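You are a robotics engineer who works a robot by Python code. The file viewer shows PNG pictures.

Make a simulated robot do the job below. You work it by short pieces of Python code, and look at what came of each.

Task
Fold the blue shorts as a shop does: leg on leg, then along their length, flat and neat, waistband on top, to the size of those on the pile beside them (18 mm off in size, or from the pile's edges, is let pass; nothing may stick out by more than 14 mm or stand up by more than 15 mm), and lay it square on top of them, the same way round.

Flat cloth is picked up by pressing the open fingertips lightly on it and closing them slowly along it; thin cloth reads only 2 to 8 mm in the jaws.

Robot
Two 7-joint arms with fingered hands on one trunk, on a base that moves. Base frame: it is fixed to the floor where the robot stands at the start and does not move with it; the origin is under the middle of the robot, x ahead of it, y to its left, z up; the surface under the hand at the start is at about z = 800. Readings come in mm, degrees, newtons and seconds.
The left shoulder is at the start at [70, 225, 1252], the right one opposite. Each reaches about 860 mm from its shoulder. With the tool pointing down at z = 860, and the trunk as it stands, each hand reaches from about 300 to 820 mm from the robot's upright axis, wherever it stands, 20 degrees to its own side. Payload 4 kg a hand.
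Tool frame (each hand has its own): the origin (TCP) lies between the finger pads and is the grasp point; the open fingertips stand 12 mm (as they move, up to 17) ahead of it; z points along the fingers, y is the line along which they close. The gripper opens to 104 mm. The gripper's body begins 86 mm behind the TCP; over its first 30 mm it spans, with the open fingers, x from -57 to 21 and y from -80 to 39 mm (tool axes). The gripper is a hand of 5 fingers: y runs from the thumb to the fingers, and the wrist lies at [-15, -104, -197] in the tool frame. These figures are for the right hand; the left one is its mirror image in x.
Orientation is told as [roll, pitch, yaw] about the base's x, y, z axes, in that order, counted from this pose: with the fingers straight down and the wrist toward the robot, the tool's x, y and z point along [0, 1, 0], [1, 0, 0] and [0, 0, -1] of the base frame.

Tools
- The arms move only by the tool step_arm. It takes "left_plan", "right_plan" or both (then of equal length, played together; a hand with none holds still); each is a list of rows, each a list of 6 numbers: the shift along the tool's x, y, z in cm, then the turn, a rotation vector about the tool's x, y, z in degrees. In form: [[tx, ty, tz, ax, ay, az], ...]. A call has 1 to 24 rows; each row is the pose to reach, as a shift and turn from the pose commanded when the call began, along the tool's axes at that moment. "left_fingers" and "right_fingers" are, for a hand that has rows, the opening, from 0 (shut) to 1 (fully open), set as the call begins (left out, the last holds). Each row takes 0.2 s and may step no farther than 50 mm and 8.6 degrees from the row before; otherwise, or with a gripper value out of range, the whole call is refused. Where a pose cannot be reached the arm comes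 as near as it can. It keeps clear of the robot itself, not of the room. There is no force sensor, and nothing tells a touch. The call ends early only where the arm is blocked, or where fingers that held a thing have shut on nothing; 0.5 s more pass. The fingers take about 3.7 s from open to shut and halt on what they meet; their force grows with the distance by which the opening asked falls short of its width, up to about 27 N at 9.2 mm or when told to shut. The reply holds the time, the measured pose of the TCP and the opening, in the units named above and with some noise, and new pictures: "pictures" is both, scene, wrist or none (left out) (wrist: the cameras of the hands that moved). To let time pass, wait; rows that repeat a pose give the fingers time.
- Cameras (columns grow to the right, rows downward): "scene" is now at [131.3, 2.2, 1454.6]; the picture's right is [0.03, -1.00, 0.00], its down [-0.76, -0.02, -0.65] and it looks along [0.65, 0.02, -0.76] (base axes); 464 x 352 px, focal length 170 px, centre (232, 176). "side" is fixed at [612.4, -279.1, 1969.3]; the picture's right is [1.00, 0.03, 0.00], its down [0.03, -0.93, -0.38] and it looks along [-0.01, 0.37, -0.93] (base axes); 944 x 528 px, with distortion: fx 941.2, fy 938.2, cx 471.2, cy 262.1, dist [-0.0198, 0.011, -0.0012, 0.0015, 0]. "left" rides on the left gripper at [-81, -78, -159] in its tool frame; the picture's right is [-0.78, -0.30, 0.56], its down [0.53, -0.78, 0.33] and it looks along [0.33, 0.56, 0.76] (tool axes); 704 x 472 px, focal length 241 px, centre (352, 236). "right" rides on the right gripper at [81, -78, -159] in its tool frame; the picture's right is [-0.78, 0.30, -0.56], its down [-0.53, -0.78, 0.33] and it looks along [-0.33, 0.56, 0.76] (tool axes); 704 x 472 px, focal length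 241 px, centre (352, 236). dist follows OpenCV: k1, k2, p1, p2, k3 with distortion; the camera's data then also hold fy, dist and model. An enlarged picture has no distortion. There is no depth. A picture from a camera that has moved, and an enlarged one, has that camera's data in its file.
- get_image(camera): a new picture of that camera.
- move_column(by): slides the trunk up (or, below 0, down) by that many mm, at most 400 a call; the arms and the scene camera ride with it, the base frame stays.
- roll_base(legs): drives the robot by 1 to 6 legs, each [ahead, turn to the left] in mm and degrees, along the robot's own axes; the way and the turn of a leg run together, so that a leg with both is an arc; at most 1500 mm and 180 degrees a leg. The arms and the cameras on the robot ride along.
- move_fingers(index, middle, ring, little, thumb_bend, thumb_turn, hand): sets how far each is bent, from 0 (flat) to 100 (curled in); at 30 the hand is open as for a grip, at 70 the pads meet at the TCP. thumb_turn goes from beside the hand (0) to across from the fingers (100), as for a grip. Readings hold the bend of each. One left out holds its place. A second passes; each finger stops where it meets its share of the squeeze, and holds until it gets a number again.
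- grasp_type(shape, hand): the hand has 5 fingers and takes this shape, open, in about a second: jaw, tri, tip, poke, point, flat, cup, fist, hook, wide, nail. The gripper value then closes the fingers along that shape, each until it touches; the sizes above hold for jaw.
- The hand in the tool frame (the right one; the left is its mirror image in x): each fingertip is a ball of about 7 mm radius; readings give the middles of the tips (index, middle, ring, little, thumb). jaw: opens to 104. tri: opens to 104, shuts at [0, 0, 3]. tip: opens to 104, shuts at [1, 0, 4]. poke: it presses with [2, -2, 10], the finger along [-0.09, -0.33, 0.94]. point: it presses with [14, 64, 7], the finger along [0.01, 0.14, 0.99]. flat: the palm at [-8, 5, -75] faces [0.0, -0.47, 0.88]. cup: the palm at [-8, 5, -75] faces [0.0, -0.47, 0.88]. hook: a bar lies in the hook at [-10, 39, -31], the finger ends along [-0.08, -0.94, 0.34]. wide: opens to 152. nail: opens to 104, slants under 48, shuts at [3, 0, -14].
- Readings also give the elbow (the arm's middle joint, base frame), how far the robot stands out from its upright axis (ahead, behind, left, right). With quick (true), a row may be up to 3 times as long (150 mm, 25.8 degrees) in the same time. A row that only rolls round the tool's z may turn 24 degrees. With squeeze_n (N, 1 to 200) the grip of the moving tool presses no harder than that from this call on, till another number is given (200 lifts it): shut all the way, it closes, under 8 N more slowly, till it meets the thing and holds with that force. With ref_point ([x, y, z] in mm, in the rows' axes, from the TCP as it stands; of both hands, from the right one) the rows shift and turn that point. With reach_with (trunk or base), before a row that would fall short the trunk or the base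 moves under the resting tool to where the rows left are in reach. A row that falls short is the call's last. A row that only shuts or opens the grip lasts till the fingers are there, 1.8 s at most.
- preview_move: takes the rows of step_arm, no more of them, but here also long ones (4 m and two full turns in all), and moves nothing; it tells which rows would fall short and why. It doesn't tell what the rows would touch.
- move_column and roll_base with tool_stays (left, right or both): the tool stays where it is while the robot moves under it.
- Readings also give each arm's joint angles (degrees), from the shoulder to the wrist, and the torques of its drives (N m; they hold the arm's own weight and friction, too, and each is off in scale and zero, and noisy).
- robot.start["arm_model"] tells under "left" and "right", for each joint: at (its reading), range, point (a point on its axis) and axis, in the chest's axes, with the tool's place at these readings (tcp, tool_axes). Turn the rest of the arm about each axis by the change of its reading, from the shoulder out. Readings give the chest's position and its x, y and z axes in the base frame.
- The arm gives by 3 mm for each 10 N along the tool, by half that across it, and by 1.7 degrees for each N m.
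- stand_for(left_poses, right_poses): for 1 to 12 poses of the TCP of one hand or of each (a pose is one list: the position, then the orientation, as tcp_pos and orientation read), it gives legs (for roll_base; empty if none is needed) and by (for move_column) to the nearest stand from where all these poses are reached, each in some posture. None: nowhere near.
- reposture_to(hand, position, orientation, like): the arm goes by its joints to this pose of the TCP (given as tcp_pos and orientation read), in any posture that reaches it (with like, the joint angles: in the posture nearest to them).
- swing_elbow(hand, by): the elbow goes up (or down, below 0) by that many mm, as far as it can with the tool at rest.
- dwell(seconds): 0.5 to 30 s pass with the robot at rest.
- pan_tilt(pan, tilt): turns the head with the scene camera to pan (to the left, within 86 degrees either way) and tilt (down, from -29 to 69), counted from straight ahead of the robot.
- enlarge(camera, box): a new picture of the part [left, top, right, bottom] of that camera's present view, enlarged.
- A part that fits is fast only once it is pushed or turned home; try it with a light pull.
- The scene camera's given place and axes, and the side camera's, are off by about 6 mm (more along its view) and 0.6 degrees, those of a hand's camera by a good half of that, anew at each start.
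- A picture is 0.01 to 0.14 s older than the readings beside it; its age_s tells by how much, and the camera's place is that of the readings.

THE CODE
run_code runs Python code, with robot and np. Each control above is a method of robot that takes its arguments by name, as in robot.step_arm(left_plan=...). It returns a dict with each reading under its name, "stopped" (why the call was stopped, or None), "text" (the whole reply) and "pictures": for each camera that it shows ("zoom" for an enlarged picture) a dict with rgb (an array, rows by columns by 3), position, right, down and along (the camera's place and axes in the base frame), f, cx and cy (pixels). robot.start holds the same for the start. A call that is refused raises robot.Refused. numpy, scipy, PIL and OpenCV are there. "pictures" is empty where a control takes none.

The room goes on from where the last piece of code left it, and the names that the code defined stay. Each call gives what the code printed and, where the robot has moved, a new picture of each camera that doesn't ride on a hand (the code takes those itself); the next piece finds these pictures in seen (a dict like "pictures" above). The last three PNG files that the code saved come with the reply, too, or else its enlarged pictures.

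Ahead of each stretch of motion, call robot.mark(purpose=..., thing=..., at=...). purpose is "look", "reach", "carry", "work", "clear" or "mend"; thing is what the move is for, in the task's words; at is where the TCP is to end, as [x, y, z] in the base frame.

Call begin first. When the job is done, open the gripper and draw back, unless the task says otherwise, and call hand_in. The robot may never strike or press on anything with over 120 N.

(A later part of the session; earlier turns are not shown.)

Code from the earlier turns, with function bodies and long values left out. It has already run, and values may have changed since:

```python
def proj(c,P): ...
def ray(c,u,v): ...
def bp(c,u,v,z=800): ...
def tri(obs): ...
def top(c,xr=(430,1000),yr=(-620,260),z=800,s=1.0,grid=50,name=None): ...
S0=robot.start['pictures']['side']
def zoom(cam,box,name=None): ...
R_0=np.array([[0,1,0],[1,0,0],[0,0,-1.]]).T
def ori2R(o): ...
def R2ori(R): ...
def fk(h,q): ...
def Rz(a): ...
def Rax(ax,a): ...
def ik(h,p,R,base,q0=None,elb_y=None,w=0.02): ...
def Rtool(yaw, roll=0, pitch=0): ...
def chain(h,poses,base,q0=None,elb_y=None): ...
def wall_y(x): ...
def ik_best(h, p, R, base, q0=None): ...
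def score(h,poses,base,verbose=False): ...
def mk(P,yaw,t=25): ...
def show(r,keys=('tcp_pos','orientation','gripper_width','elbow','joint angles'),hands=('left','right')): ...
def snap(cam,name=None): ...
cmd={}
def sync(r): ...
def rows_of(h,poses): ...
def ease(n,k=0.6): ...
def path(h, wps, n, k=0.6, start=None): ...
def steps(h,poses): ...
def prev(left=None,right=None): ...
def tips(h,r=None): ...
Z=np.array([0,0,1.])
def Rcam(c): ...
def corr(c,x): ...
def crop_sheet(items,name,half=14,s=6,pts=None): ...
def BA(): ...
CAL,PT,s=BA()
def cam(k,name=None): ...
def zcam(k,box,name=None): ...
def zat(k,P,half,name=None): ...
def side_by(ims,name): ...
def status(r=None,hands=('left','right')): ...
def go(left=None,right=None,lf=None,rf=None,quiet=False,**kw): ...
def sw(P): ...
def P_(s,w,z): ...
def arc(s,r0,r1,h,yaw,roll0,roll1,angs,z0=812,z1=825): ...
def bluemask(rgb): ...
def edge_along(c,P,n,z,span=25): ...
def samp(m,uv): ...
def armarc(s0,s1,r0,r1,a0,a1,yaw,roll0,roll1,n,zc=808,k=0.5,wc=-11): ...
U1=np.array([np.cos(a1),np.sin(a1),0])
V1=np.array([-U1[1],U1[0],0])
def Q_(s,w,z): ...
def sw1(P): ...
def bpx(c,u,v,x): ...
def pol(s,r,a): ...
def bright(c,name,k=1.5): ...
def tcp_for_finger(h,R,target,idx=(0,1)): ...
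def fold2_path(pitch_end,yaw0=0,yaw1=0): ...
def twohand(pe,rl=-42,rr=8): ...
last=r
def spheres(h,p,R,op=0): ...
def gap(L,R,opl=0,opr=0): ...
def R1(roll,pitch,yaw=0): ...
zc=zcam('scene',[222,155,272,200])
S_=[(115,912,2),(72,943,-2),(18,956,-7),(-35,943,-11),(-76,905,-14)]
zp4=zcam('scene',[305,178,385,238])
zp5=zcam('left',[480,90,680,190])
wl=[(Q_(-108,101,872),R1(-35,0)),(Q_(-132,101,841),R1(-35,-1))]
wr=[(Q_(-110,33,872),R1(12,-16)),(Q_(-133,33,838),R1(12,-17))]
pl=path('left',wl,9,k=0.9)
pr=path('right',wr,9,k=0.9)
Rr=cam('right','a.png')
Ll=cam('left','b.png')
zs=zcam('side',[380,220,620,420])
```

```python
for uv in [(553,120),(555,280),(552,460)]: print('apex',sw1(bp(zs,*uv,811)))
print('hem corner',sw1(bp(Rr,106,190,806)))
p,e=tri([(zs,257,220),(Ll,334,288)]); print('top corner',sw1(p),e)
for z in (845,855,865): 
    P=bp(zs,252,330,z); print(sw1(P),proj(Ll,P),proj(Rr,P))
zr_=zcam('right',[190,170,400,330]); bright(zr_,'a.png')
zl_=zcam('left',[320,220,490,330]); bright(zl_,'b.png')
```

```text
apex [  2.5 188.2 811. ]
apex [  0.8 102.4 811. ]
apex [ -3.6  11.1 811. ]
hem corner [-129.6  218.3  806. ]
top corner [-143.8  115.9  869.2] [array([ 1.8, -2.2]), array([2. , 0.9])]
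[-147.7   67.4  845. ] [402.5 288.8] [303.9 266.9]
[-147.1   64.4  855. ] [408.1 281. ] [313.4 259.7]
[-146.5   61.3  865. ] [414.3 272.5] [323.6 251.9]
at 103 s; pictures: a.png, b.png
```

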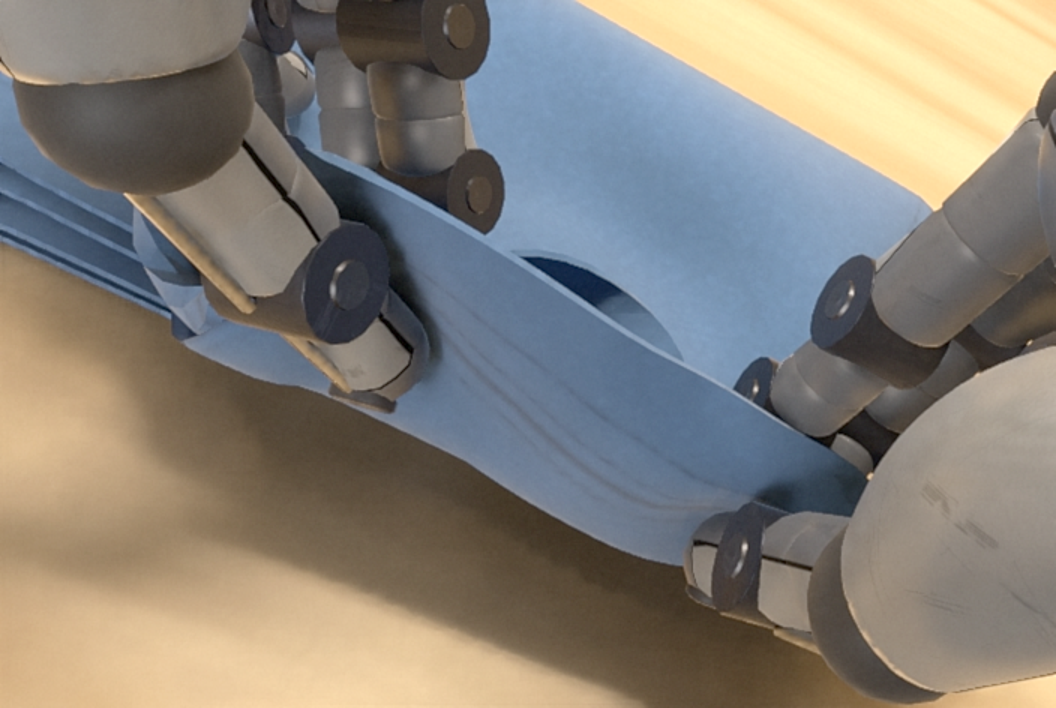

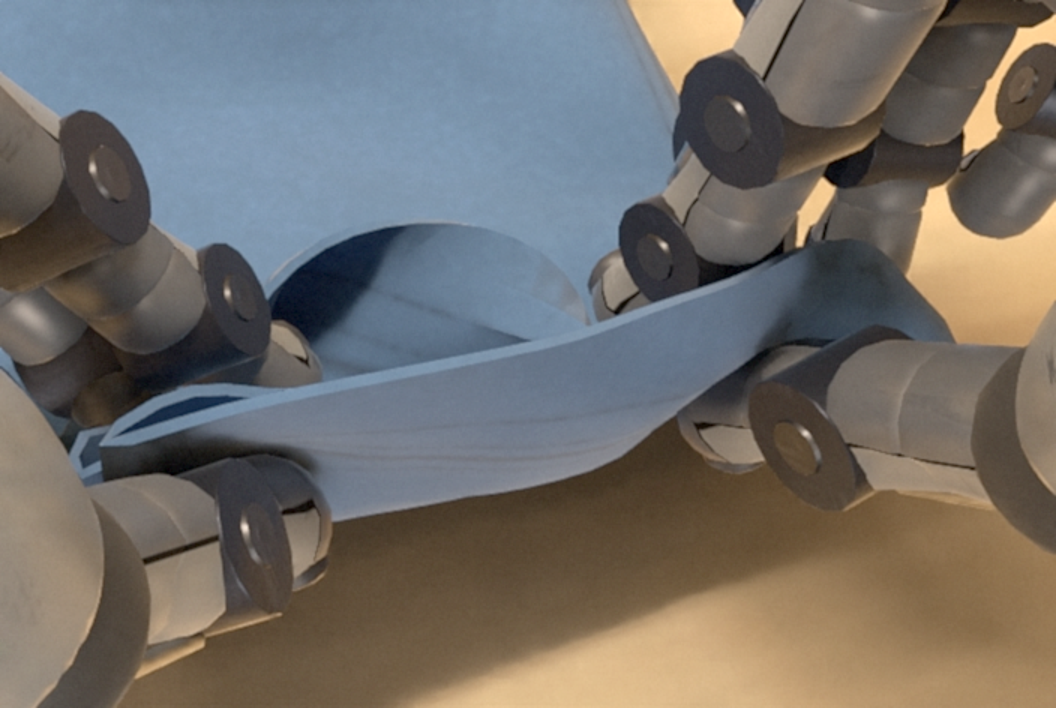

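```python
robot.mark(purpose='clear',thing='blue shorts',at=Q_(-205,33,850).tolist())
pl=path('left',[(Q_(-175,101,841),R1(-35,4)),(Q_(-205,103,848),R1(-35,12))],9,k=0.5)
pr=path('right',[(Q_(-176,33,836),R1(12,-10)),(Q_(-205,33,843),R1(12,-2))],9,k=0.5)
pl2=path('left',[(Q_(-190,120,895),R1(-30,14,-4)),(Q_(-20,150,905),R1(-18,18,-20))],13,k=0.7,start=pl[-1])
pr2=path('right',[(Q_(-190,33,890),R1(10,0)),(Q_(-20,38,905),R1(5,4,5))],13,k=0.7,start=pr[-1])
print([gap(a,b,30,30)[0] for a,b in zip(pl+pl2,pr+pr2)])
prev(pl+pl2,pr+pr2)
r=go(pl,pr,lf=0.3,rf=0.3)
r=go(pl2,pr2,lf=0.5,rf=0.5)
Rr=cam('right','a.png'); Ll=cam('left','b.png')
zc=zcam('scene',[190,200,280,275]); bright(zc,'c.png',2)
```

```text
[22, 21, 20, 19, 18, 18, 18, 18, 18, 18, 17, 16, 14, 15, 15, 15, 15, 14, 13, 12, 11, 10]
L steps (np.float64(25.1), np.float64(2.7))
R steps (np.float64(24.6), np.float64(2.1))
right hand would fall short: row 11, 12, 13, 14, 15, 16, 17, 18, 19, 20, 21 (row 11: the arm would meet the robot's body; short by 16.0 mm and 1.0 degrees; another posture of the arm reaches the last pose; with reach_with the robot looks for a place from which the rows are in reach)
left fingertips at the last pose, as now bent (base frame): [[654.0, 139.0, 904.0], [658.0, 155.0, 897.0], [660.0, 171.0, 895.0], [707.0, 177.0, 892.0], [642.0, 150.0, 905.0]]
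right fingertips at the last pose, as now bent (base frame): [[661.0, 42.0, 902.0], [664.0, 24.0, 899.0], [663.0, 8.0, 903.0], [667.0, -8.0, 913.0], [646.0, 32.0, 902.0]]
left tcp [472.4, 93.9, 848.1] err [0.6 0.7 0.1] [ 0.  -0.4  0.1] w 32.5 elbow [325.0, 515.0, 1063.0] q [30.8, 50.5, -89.8, 134.7, 3.0, -54.0, 106.4]
right tcp [475.0, 23.0, 842.9] err [ 0.5 -0.3 -0.1] [ 0.4 -0.1 -0.1] w 31.6 elbow [459.0, -333.0, 1000.0] q [26.8, 33.7, -98.0, 136.0, -18.7, -97.6, 104.7]
Traceback (most recent call last):
  File "code69", line 9, in <module>
    r=go(pl2,pr2,lf=0.5,rf=0.5)
  File "code19", line 8, in go
    if 'every row is in reach' not in t: raise RuntimeError(t)
                                         ^^^^^^^^^^^^^^^^^^^^^
RuntimeError: right hand would fall short: row 2, 3, 4, 5, 6, 7, 8, 9, 10, 11, 12 (row 2: the arm would meet the robot's body; short by 16.0 mm and 1.0 degrees; another posture of the arm reaches the last pose; with reach_with the robot looks for a place from which the rows are in reach)
left fingertips at the last pose, as now bent (base frame): [[674.0, 134.0, 900.0], [677.0, 150.0, 895.0], [682.0, 166.0, 891.0], [690.0, 182.0, 896.0], [632.0, 153.0, 907.0]]
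right fingertips at the last pose, as now bent (base frame): [[682.0, 44.0, 901.0], [683.0, 28.0, 899.0], [686.0, 11.0, 902.0], [691.0, -5.0, 912.0], [637.0, 33.0, 904.0]]
at 106 s; pictures: scene, side
```

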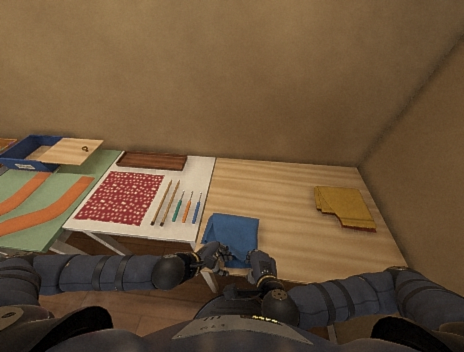

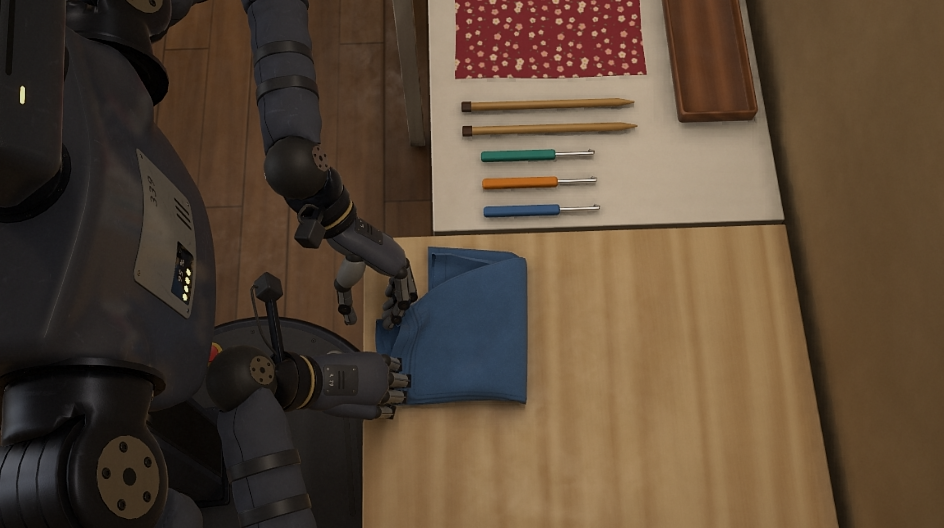

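```python
robot.mark(purpose='reach',thing='blue shorts',at=Q_(-25,38,900).tolist())
pl2=path('left',[(Q_(-170,112,875),R1(-33,18,-3)),(Q_(-25,152,900),R1(-18,20,-20))],11,k=0.7)
pr2=path('right',[(Q_(-170,33,868),R1(11,3)),(Q_(-25,38,900),R1(6,4,5))],11,k=0.7)
print([gap(a,b,40,40)[0] for a,b in zip(pl2,pr2)])
r=go(pl2,pr2,lf=0.5,rf=0.5)
Rr=cam('right','a.png'); Ll=cam('left','b.png')
zc=zcam('scene',[185,200,280,280]); bright(zc,'c.png',2)
```

```text
[19, 19, 20, 19, 19, 18, 17, 17, 17, 18, 18]
left tcp [650.1, 148.5, 901.0] err [ 0.3 -0.6  1. ] [ 0.2 -0.3  0. ] w 50.5 elbow [445.0, 505.0, 1161.0] q [67.8, 44.0, -92.0, 109.1, 65.0, -47.1, 53.9]
right tcp [655.3, 35.5, 901.0] err [1.1 0.3 1. ] [ 0.5  0.1 -0. ] w 52.1 elbow [548.0, -323.0, 1072.0] q [48.5, 34.2, -76.4, 121.8, 23.0, -86.6, 83.4]
at 108 s; pictures: scene, side, a.png, b.png, c.png
```

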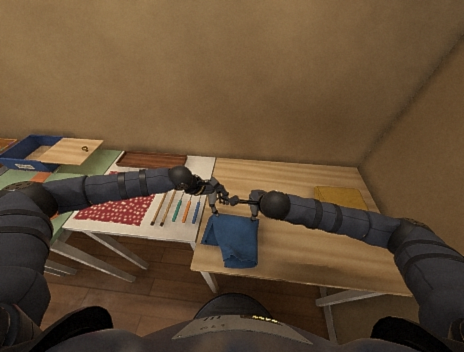

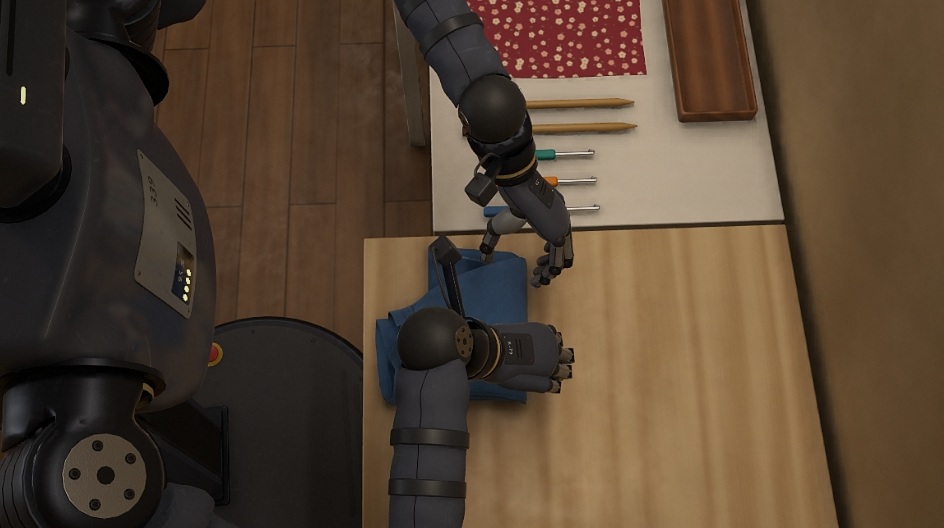

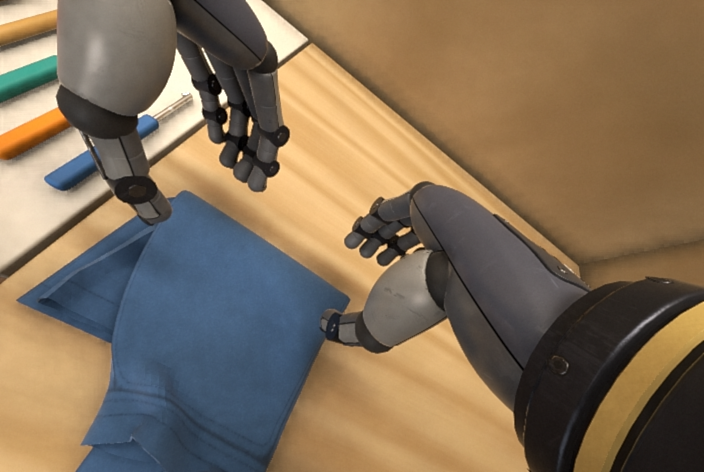

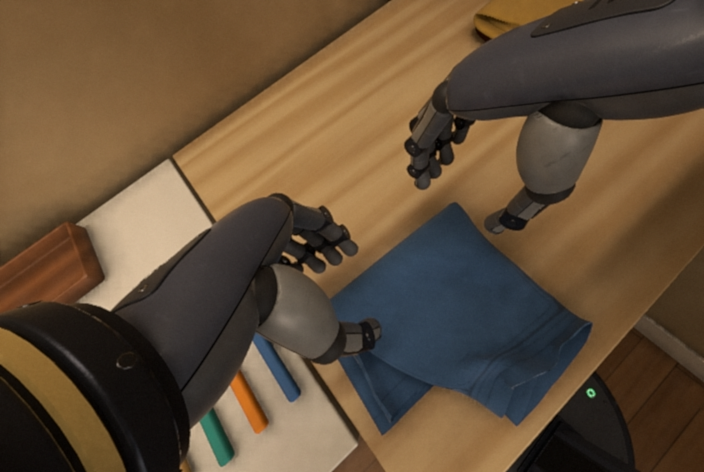

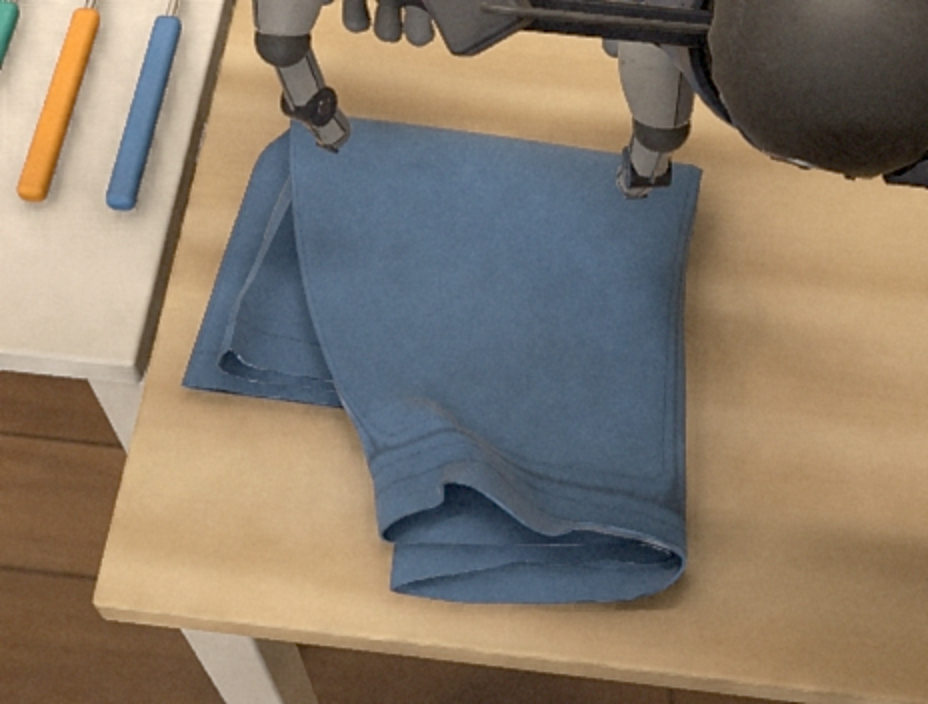

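```python
zs=zcam('side',[360,230,560,420]); bright(zs,'a.png',1.3)
zl_=zcam('left',[440,290,620,440]); bright(zl_,'b.png')
zr_=zcam('right',[0,170,370,472]); bright(zr_,'c.png')
for n,o in {'inner corner':[(zc,391/2,589/2),(Ll,517,425)],'outer corner':[(zc,382/2,534/2),(Ll,501,417),(Rr,82,443)],'arch':[(zc,446/2,482/2),(Rr,132,437)],'right waist':[(zc,686/2,560/2),(Ll,592,324)],
 'fold R':[(zc,702/2,168/2),(Ll,455,202),(Rr,350,298)],'hem corner':[(zc,183/2,386/2),(Ll,384,434),(Rr,17,300)]}.items():
    p,e=tri(o); print(n,p,sw1(p),e)
```

```text
inner corner [473.8 106.6 802.4] [-202.5  116.3  802.4] [array([ 0.6, -0.1]), array([-0.2,  0.5])]
outer corner [490.9 114.7 812.7] [-185.1  123.7  812.7] [array([-0.8, -0.6]), array([-0.6,  0. ]), array([1.2, 1.6])]
arch [509.2  91.5 832.1] [-167.7   99.8  832.1] [array([-1.1, -0.2]), array([1.5, 0.5])]
right waist [499.6  -7.2 820.5] [-181.1    1.6  820.5] [array([-0.7,  0.4]), array([ 0.2, -0.8])]
fold R [669.7  -2.  822.7] [-10.9   0.2 822.7] [array([-0.3, -0.6]), array([-0.7, -0.1]), array([0.2, 1.2])]
hem corner [537.2 212.8 804.3] [-135.1  220.   804.3] [array([ 0.5, -0.8]), array([-1.2,  0.9]), array([0.8, 2.1])]
at 108 s; pictures: a.png, b.png, c.png
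```

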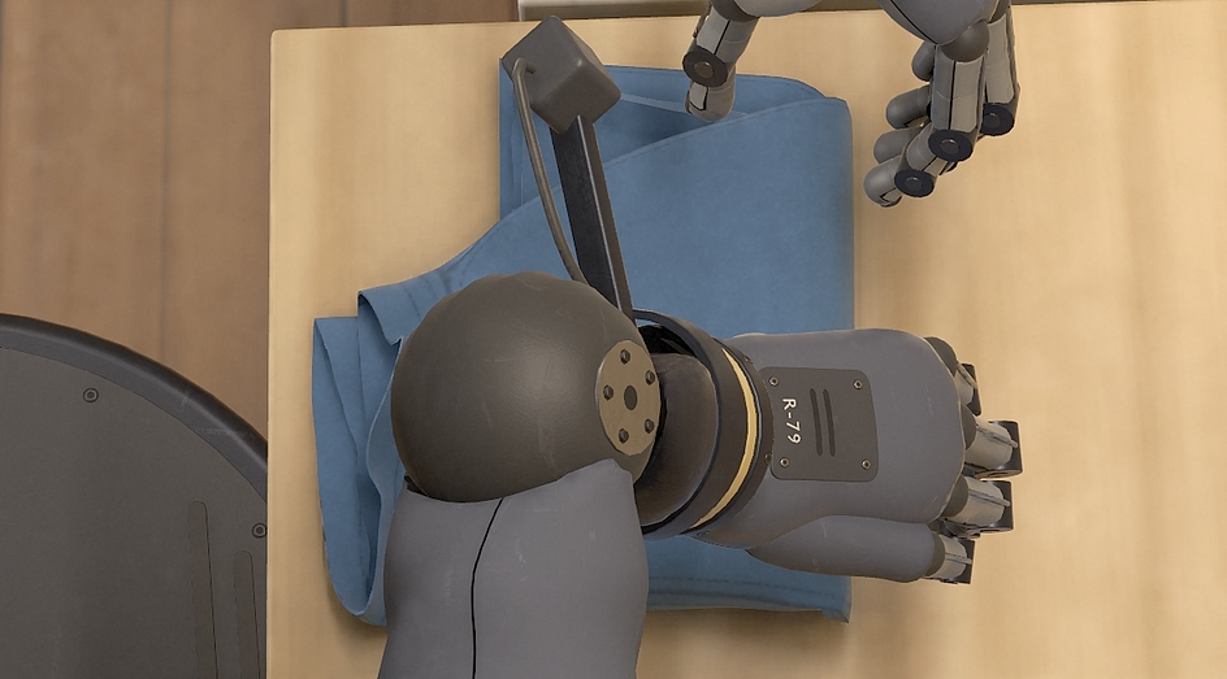

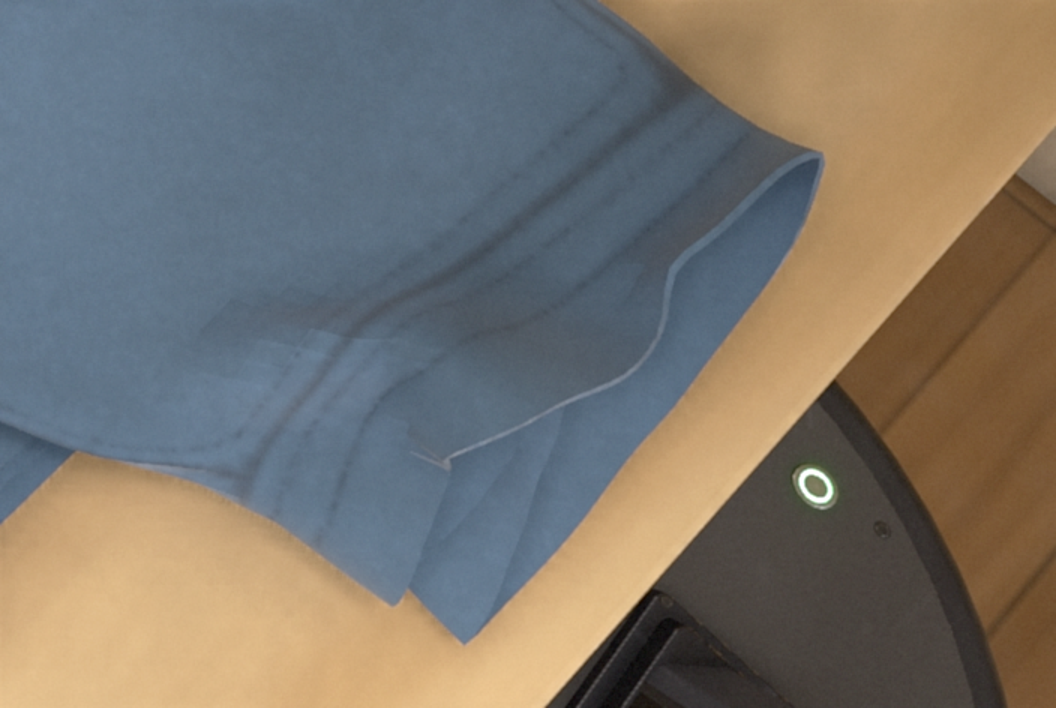

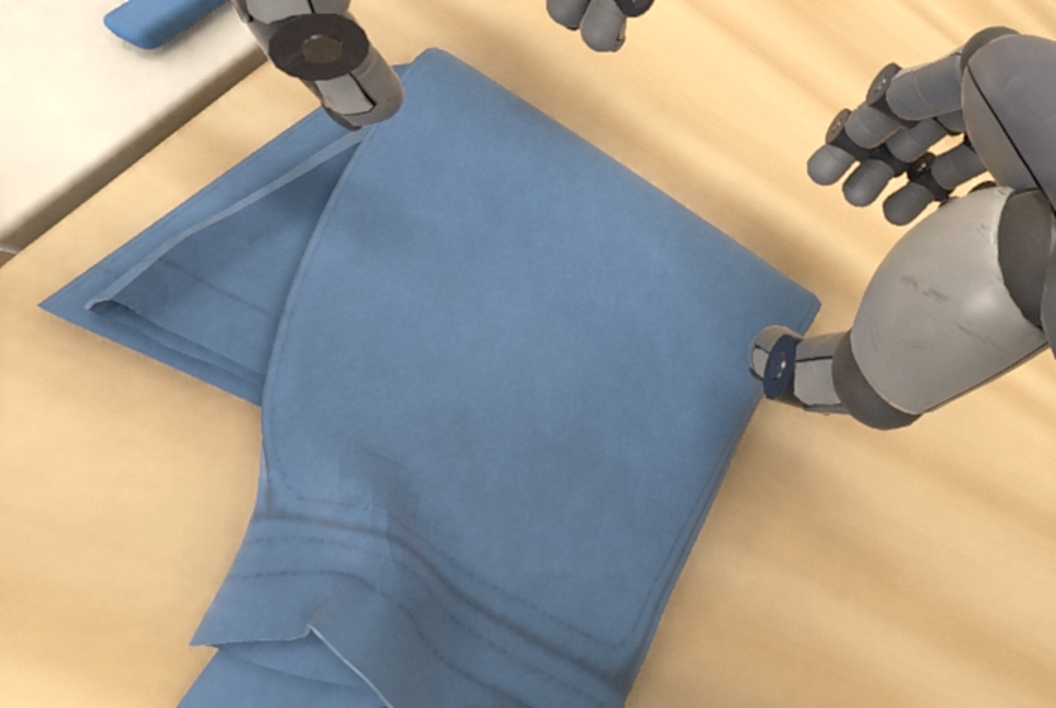

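```python
cS0=corr(S0,CAL['side'])
for z in (60,120,180,240): print(z,[round(float(np.linalg.norm(bp(cS0,*uv,z)[:2]-[0,2]))) for uv in [(302,455),(160,326),(290,400),(250,355),(60,360)]])
for uv in [(851,150),(853,280),(850,590)]: print('apex',sw1(bp(zs,uv[0]/1.3,uv[1]/1.3,811)))
a2=np.radians(3.6); U2=np.array([np.cos(a2),np.sin(a2),0]); V2=np.array([-U2[1],U2[0],0])
def R2_(roll,pitch,yaw=0): return Rax(V2,pitch)@Rax(U2,roll)@Rz(3.6+yaw)@R_0
PL=[([720,-310,1020],R2_(-14,5,-22)),([845,-302,865],R2_(-14,12,-22)),([900,-298,872],R2_(-14,5,-22))]
PR=[([727,-424,1020],R2_(3,10,15)),([852,-416,865],R2_(3,17,15)),([907,-412,872],R2_(3,10,15))]
print([gap((np.array(a[0]),a[1]),(np.array(b[0]),b[1])) for a,b in zip(PL,PR)])
for base in [(240,15,-15,1160),(250,0,-15,1160),(260,-20,-12,1160),(260,-20,-12,1220),(275,-45,-10,1200),(290,-60,-10,1256),(290,-60,-15,1256),(300,-80,-8,1256)]:
    print(base,'leg %.0f'%np.hypot(base[0]-468,base[1]-180),'L %.1f R %.1f'%(score('left',PL,base),score('right',PR,base)))
```

```text
60 [261, 332, 277, 292, 368]
120 [270, 309, 279, 284, 336]
180 [280, 287, 282, 278, 304]
240 [290, 266, 286, 273, 273]
apex [ -3.8 179.6 811. ]
apex [ -4.5 128.4 811. ]
apex [ -9.1  12.4 811. ]
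[(8, 19, 19), (8, 19, 19), (8, 19, 19)]
(240, 15, -15, 1160) leg 281 L 2.0 R 118.4
(250, 0, -15, 1160) leg 283 L 0.1 R 14.5
(260, -20, -12, 1160) leg 289 L 0.1 R 14.0
(260, -20, -12, 1220) leg 289 L 0.6 R 7.2
(275, -45, -10, 1200) leg 296 L 0.0 R 15.6
(290, -60, -10, 1256) leg 299 L 0.0 R 10.0
(290, -60, -15, 1256) leg 299 L 0.0 R 8.9
(300, -80, -8, 1256) leg 310 L 0.0 R 14.0
at 108 s; pictures: none, as the robot has not moved
```

```python
def PLR(p):
    PL=[([720,-310,1020],R2_(-14,0,-22)),([845,-302,865],R2_(-14,p-4,-22)),([900,-298,872],R2_(-14,p-18,-22))]
    PR=[([727,-424,1020],R2_(3,4,15)),([852,-416,865],R2_(3,p,15)),([907,-412,872],R2_(3,p-14,15))]
    return PL,PR
for p in (4,12):
  PL,PR=PLR(p)
  for base in [(226,21,hd,cz) for hd in (-13,-16,-19) for cz in (1100,1150)]:
    print(p,base,'L %.1f R %.1f'%(score('left',PL,base),score('right',PR,base)))
PL,PR=PLR(10); b=(226,21,-16,1130)
score('left',PL,b,True);score('right',PR,b,True)
```

```text
4 (226, 21, -13, 1100) L 2.7 R 5.7
4 (226, 21, -13, 1150) L 3.7 R 3.1
4 (226, 21, -16, 1100) L 0.2 R 4.6
4 (226, 21, -16, 1150) L 0.4 R 2.4
4 (226, 21, -19, 1100) L 0.0 R 3.6
4 (226, 21, -19, 1150) L 0.0 R 2.0
12 (226, 21, -13, 1100) L 4.2 R 5.7
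12 (226, 21, -13, 1150) L 5.8 R 3.2
12 (226, 21, -16, 1100) L 0.5 R 5.9
12 (226, 21, -16, 1150) L 1.0 R 6.7
12 (226, 21, -19, 1100) L 0.0 R 20.9
12 (226, 21, -19, 1150) L 0.0 R 49.8
   left [ 720 -310 1020] cost 0.1 q [ 88.  -5. -75.  80.  45. -85.  83.] elb [ 657.   83. 1124.] wr [ 623. -217. 1199.]
   left [ 845 -302  865] cost 0.2 q [ 79.  -6. -86.  50.  53. -56.  67.] elb [ 650.   80. 1072.] wr [ 767. -208. 1052.]
   left [ 900 -298  872] cost 0.4 q [ 80.  -7. -90.  45.  41. -49.  70.] elb [ 646.   72. 1073.] wr [ 779. -206. 1036.]
   right [ 727 -424 1020] cost 3.3 q [  60.   34.  -15.   84.   60. -104.  -12.] elb [ 422. -455. 1008.] wr [ 647. -481. 1221.]
   right [ 852 -416  865] cost 0.0 q [ 69.  17. -26.  36.  50. -80. -32.] elb [ 499. -381. 1032.] wr [ 794. -472. 1074.]
   right [ 907 -412  872] cost 0.4 q [ 70.  14. -22.  31.  53. -65. -40.] elb [ 507. -370. 1036.] wr [ 800. -471. 1060.]
at 108 s; pictures: none, as the robot has not moved
```

```python
def grasp_pose(h,roll,yaw,apex_s,thumb_w,zf=808.3,zt=821):
    ft=np.array(last[h+'_fingertips'])
    for p in np.arange(0,30,0.25):
        R=R1(roll,p,yaw); T=ft@R.T
        if T[4,2]-T[:3,2].min()>=zt-zf: break
    s=T@U1; w=T@V1
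    P=Q_(apex_s+11-s[:3].min(),thumb_w-w[4],zf-T[:3,2].min())
    return P,p
gR,pR=grasp_pose('right',3,15,-8.5,32); gL,pL=grasp_pose('left',-13,-22,-4.3,154)
for h,g,R in (('right',gR,R1(3,pR,15)),('left',gL,R1(-13,pL,-22))):
    print(h,sw1(g),[sw1(t).round().tolist() for t in np.array(last[h+'_fingertips'])@R.T+g])
print(pR,pL,gap((gL,R1(-13,pL,-22)),(gR,R1(3,pR,15)),52,52))
pr=path('right',[(gR+[0,0,25],R1(3,pR,15)),(gR-[0.8,0,0.8],R1(3,pR,15))],9,k=1)
pl=path('left',[(gL+[0,0,25],R1(-13,pL,-22)),(gL-[0.3,0,0.8],R1(-13,pL,-22))],9,k=1)
print([gap(a,b,52,52) for a,b in zip(pl,pr)]); prev(pl,pr)
```

```text
right [-26.4  41.  818.7] [[3.0, 55.0, 809.0], [7.0, 40.0, 808.0], [11.0, 23.0, 810.0], [20.0, 9.0, 820.0], [-59.0, 32.0, 821.0]]
left [-20.8 142.4 820. ] [[7.0, 124.0, 814.0], [13.0, 139.0, 810.0], [18.0, 155.0, 808.0], [27.0, 171.0, 815.0], [-52.0, 154.0, 821.0]]
11.25 12.5 (-12, 19, 19)
[(16, 19, 19), (11, 19, 19), (4, 19, 19), (-4, 19, 19), (-10, 19, 19), (-12, 19, 19), (-12, 19, 19), (-12, 19, 19), (-12, 19, 19)]
L steps (np.float64(14.1), np.float64(2.4))
R steps (np.float64(14.2), np.float64(2.9))
every row is in reach
left fingertips at the last pose, as now bent (base frame): [[683.0, 122.0, 814.0], [688.0, 138.0, 810.0], [693.0, 155.0, 808.0], [702.0, 169.0, 815.0], [622.0, 150.0, 821.0]]
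right fingertips at the last pose, as now bent (base frame): [[681.0, 54.0, 809.0], [686.0, 38.0, 808.0], [691.0, 22.0, 810.0], [701.0, 8.0, 820.0], [620.0, 28.0, 821.0]]
at 108 s; pictures: scene, side
```

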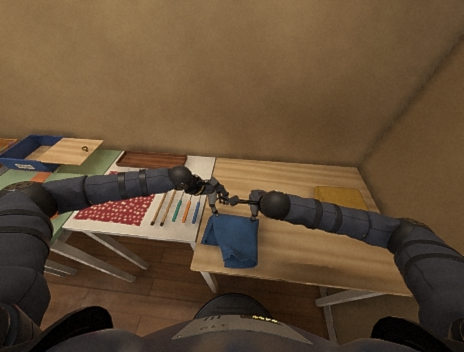

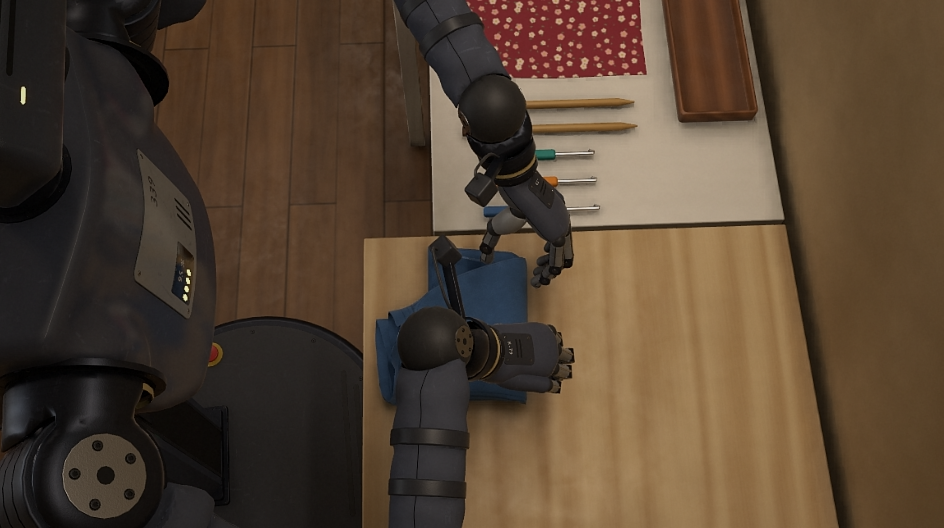

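```python
oR=(8.5,16); oL=(-14,-25)
gR,pR=grasp_pose('right',*oR,-8.5,31); gL,pL=grasp_pose('left',*oL,-4.3,156)
RR=R1(oR[0],pR,oR[1]); RL=R1(oL[0],pL,oL[1])
for h,g,R in (('right',gR,RR),('left',gL,RL)):
    print(h,sw1(g),[sw1(t).round().tolist() for t in np.array(last[h+'_fingertips'])@R.T+g])
pr=path('right',[(gR+[0,0,25],RR),(gR-[0.8,0,0.8],RR)],9,k=1)
pl=path('left',[(gL+[0,0,25],RL),(gL-[0.3,0,0.8],RL)],9,k=1)
gs=[gap(a,b,52,52)[0] for a,b in zip(pl,pr)]; print(pR,pL,gs)
assert min(gs)>=8
robot.mark(purpose='reach',thing='blue shorts',at=gR.tolist())
r=go(pl,pr); status()
z_=zat('right',gR,110); bright(z_,'a.png'); z_=zat('left',gL,110); bright(z_,'b.png')
zs=zcam('side',[400,200,620,420]); bright(zs,'c.png',1.2)
```

```text
right [-26.4  40.1 819.3] [[2.0, 55.0, 811.0], [7.0, 40.0, 809.0], [11.0, 23.0, 808.0], [20.0, 8.0, 817.0], [-59.0, 31.0, 821.0]]
left [-19.9 142.9 820.4] [[7.0, 123.0, 815.0], [13.0, 138.0, 810.0], [19.0, 154.0, 808.0], [29.0, 169.0, 815.0], [-50.0, 156.0, 821.0]]
11.75 13.25 [17, 15, 12, 11, 12, 16, 16, 16, 16]
left tcp [655.7, 140.1, 820.8] err [ 0.8 -0.2  1.2] [-0.  -0.2 -0. ] w 50.5 elbow [445.0, 485.0, 1121.0] q [60.1, 39.6, -95.9, 101.9, 49.5, -37.5, 51.8]
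right tcp [653.1, 37.8, 820.0] err [1.1 0.5 1.5] [ 0.3 -0.3 -0.1] w 52.1 elbow [529.0, -338.0, 1059.0] q [43.9, 36.7, -79.1, 110.2, 27.5, -64.4, 72.0]
left tips [[683.1, 121.2, 815.4], [689.3, 136.7, 810.8], [695.2, 151.2, 810.0], [704.1, 168.1, 815.4], [624.7, 152.0, 821.6]] bend [50.0, 50.0, 50.0, 50.0, 52.0, 100.0] tq [12.6, 2.5, 4.88, 2.46, -0.3, 0.38, -0.07]
right tips [[681.4, 53.7, 812.0], [686.3, 38.6, 809.5], [691.3, 22.6, 809.1], [701.0, 7.6, 817.6], [620.4, 27.5, 821.8]] bend [50.0, 50.0, 50.0, 50.0, 50.0, 100.0] tq [9.41, 0.43, 2.14, 3.57, -0.45, 0.11, 0.09]
at 110 s; pictures: scene, side, a.png, b.png, c.png
```

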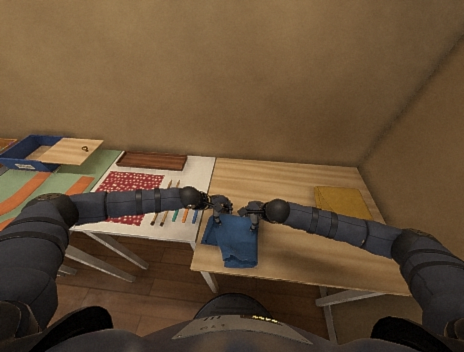

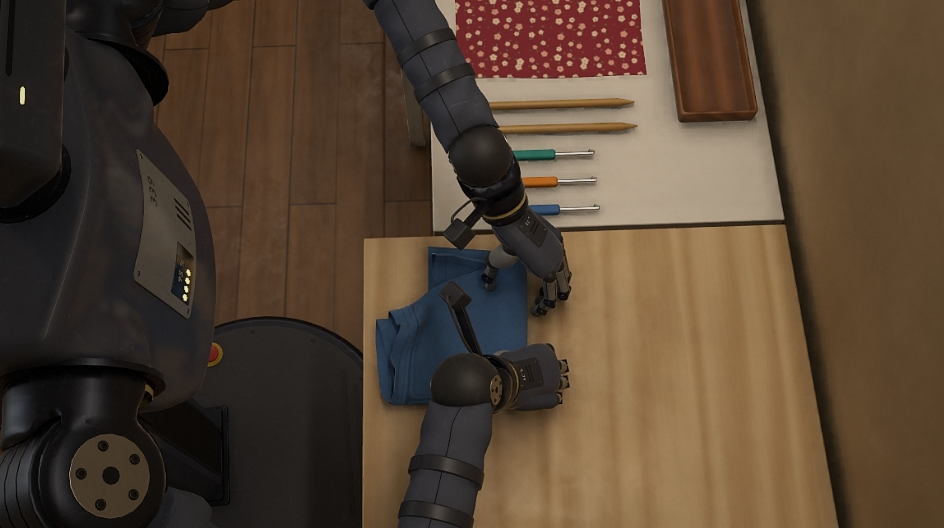

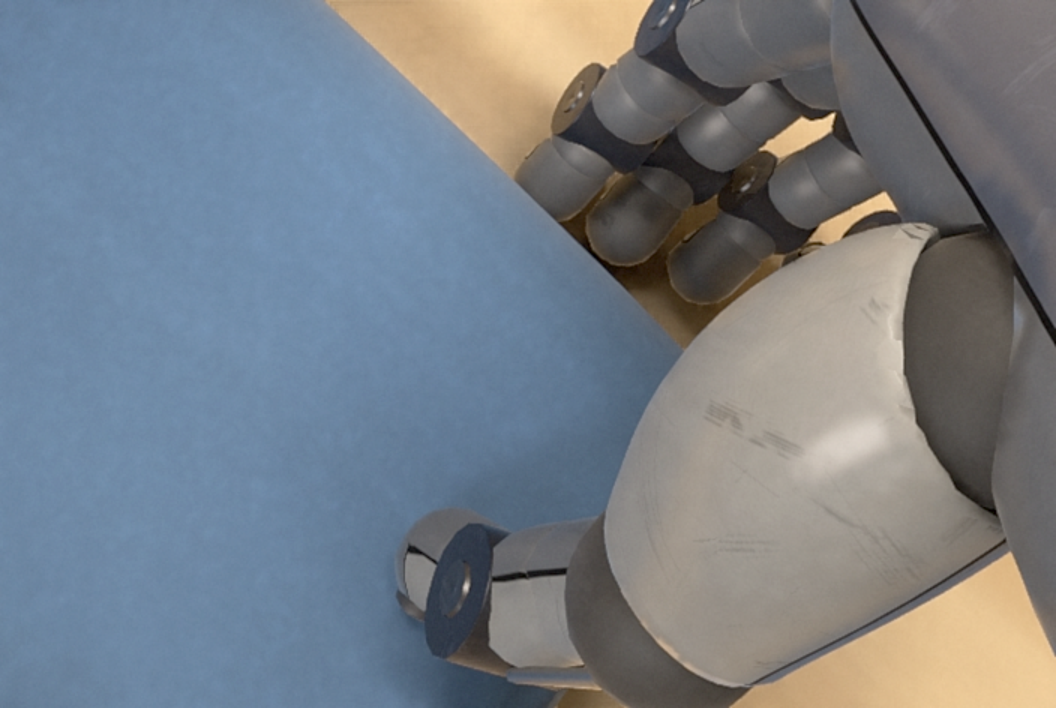

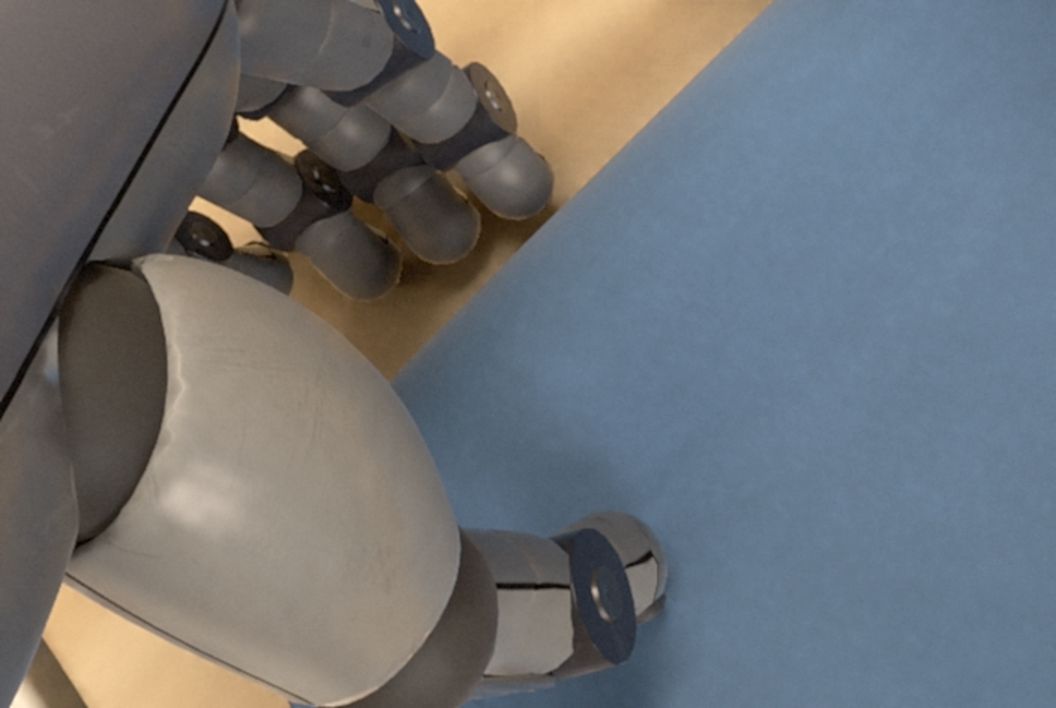

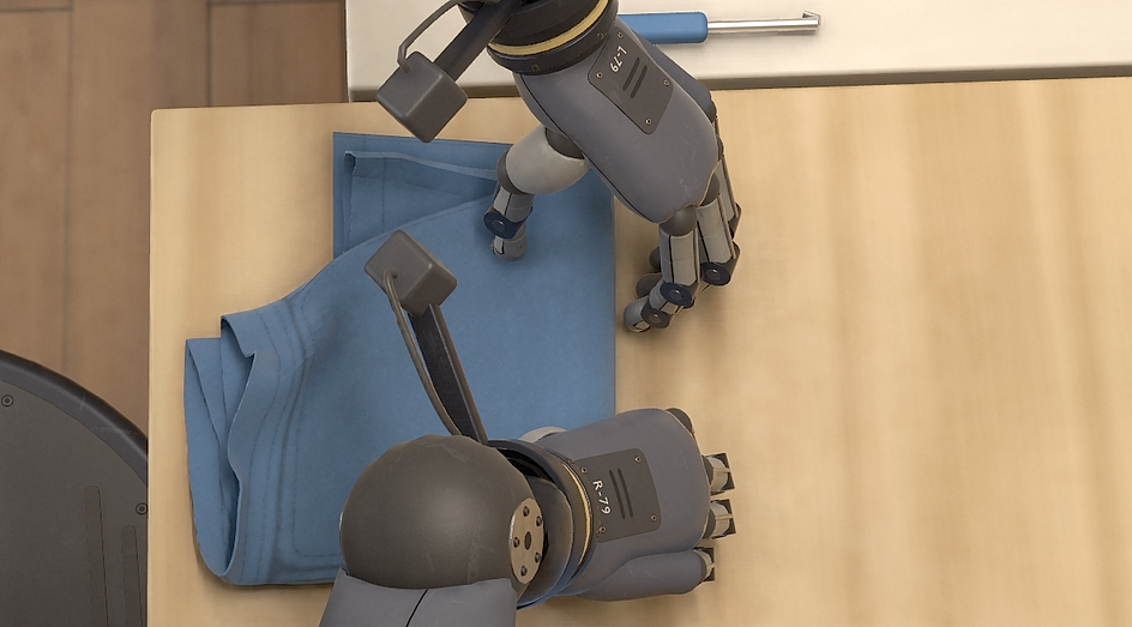

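```python
def closing(h,dp,n=7,g1=14):
    p0,R0h=cmd[h]; g0=-last[h+'_fingertips'][4][1]
    th=p0+R0h@np.array([0,-g0,3.]); out=[]
    for t in np.arange(1,n+1)/n:
        R=Rax(V1,dp*t**1.3)@R0h; g=g0+(g1-g0)*t
        out.append((th-R@np.array([0,-g,3.])-Z*0.5*t,R))
    return out
pl=closing('left',9); pr=closing('right',9)
print([gap(a,b,30,30)[0] for a,b in zip(pl,pr)])
r=go(pl+[pl[-1]],pr+[pr[-1]],lf=0,rf=0,squeeze_n=14); status(); print(last['left_fingertips'],last['right_fingertips'])
z_=zat('right',cmd['right'][0],110); bright(z_,'a.png'); z_=zat('left',cmd['left'][0],110); bright(z_,'b.png')
zs=zcam('side',[400,200,620,420]); bright(zs,'c.png',1.2)
```

```text
[18, 20, 22, 24, 26, 28, 30]
left tcp [637.8, 146.6, 820.2] err [ 0.4 -0.8  1.2] [-0.2 -0.2 -0.1] w 0.0 elbow [451.0, 486.0, 1131.0] q [62.8, 39.5, -97.6, 99.8, 64.9, -39.9, 44.3]
right tcp [634.5, 31.5, 820.4] err [1.6 0.5 1.5] [ 0.4 -0.3 -0. ] w 0.0 elbow [532.0, -341.0, 1065.0] q [45.0, 37.4, -78.0, 109.2, 39.3, -65.5, 68.5]
left tips [[642.8, 135.7, 814.5], [647.0, 151.5, 810.1], [649.5, 167.8, 809.0], [658.7, 186.6, 813.8], [624.1, 149.6, 819.1]] bend [65.0, 67.0, 70.0, 71.0, 69.0, 100.0] tq [13.08, 2.66, 4.56, 1.74, -0.19, -0.02, -0.17]
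right tips [[639.2, 41.5, 815.2], [641.7, 23.8, 811.3], [645.0, 8.0, 811.1], [653.9, -8.9, 819.8], [617.6, 27.7, 820.3]] bend [67.0, 69.0, 70.0, 71.0, 69.0, 100.0] tq [9.81, 1.51, 1.93, 2.6, -0.34, -0.49, -0.02]
[[-6.2, 10.0, 6.1], [10.6, 8.8, 4.6], [26.2, 5.1, 0.4], [43.7, 5.0, -12.0], [-0.7, -13.1, 5.1]] [[7.0, 8.9, 4.6], [-11.1, 6.8, 4.8], [-26.9, 5.0, 1.6], [-42.9, 5.2, -12.0], [0.5, -16.4, 5.5]]
at 113 s; pictures: scene, side, a.png, b.png, c.png
```

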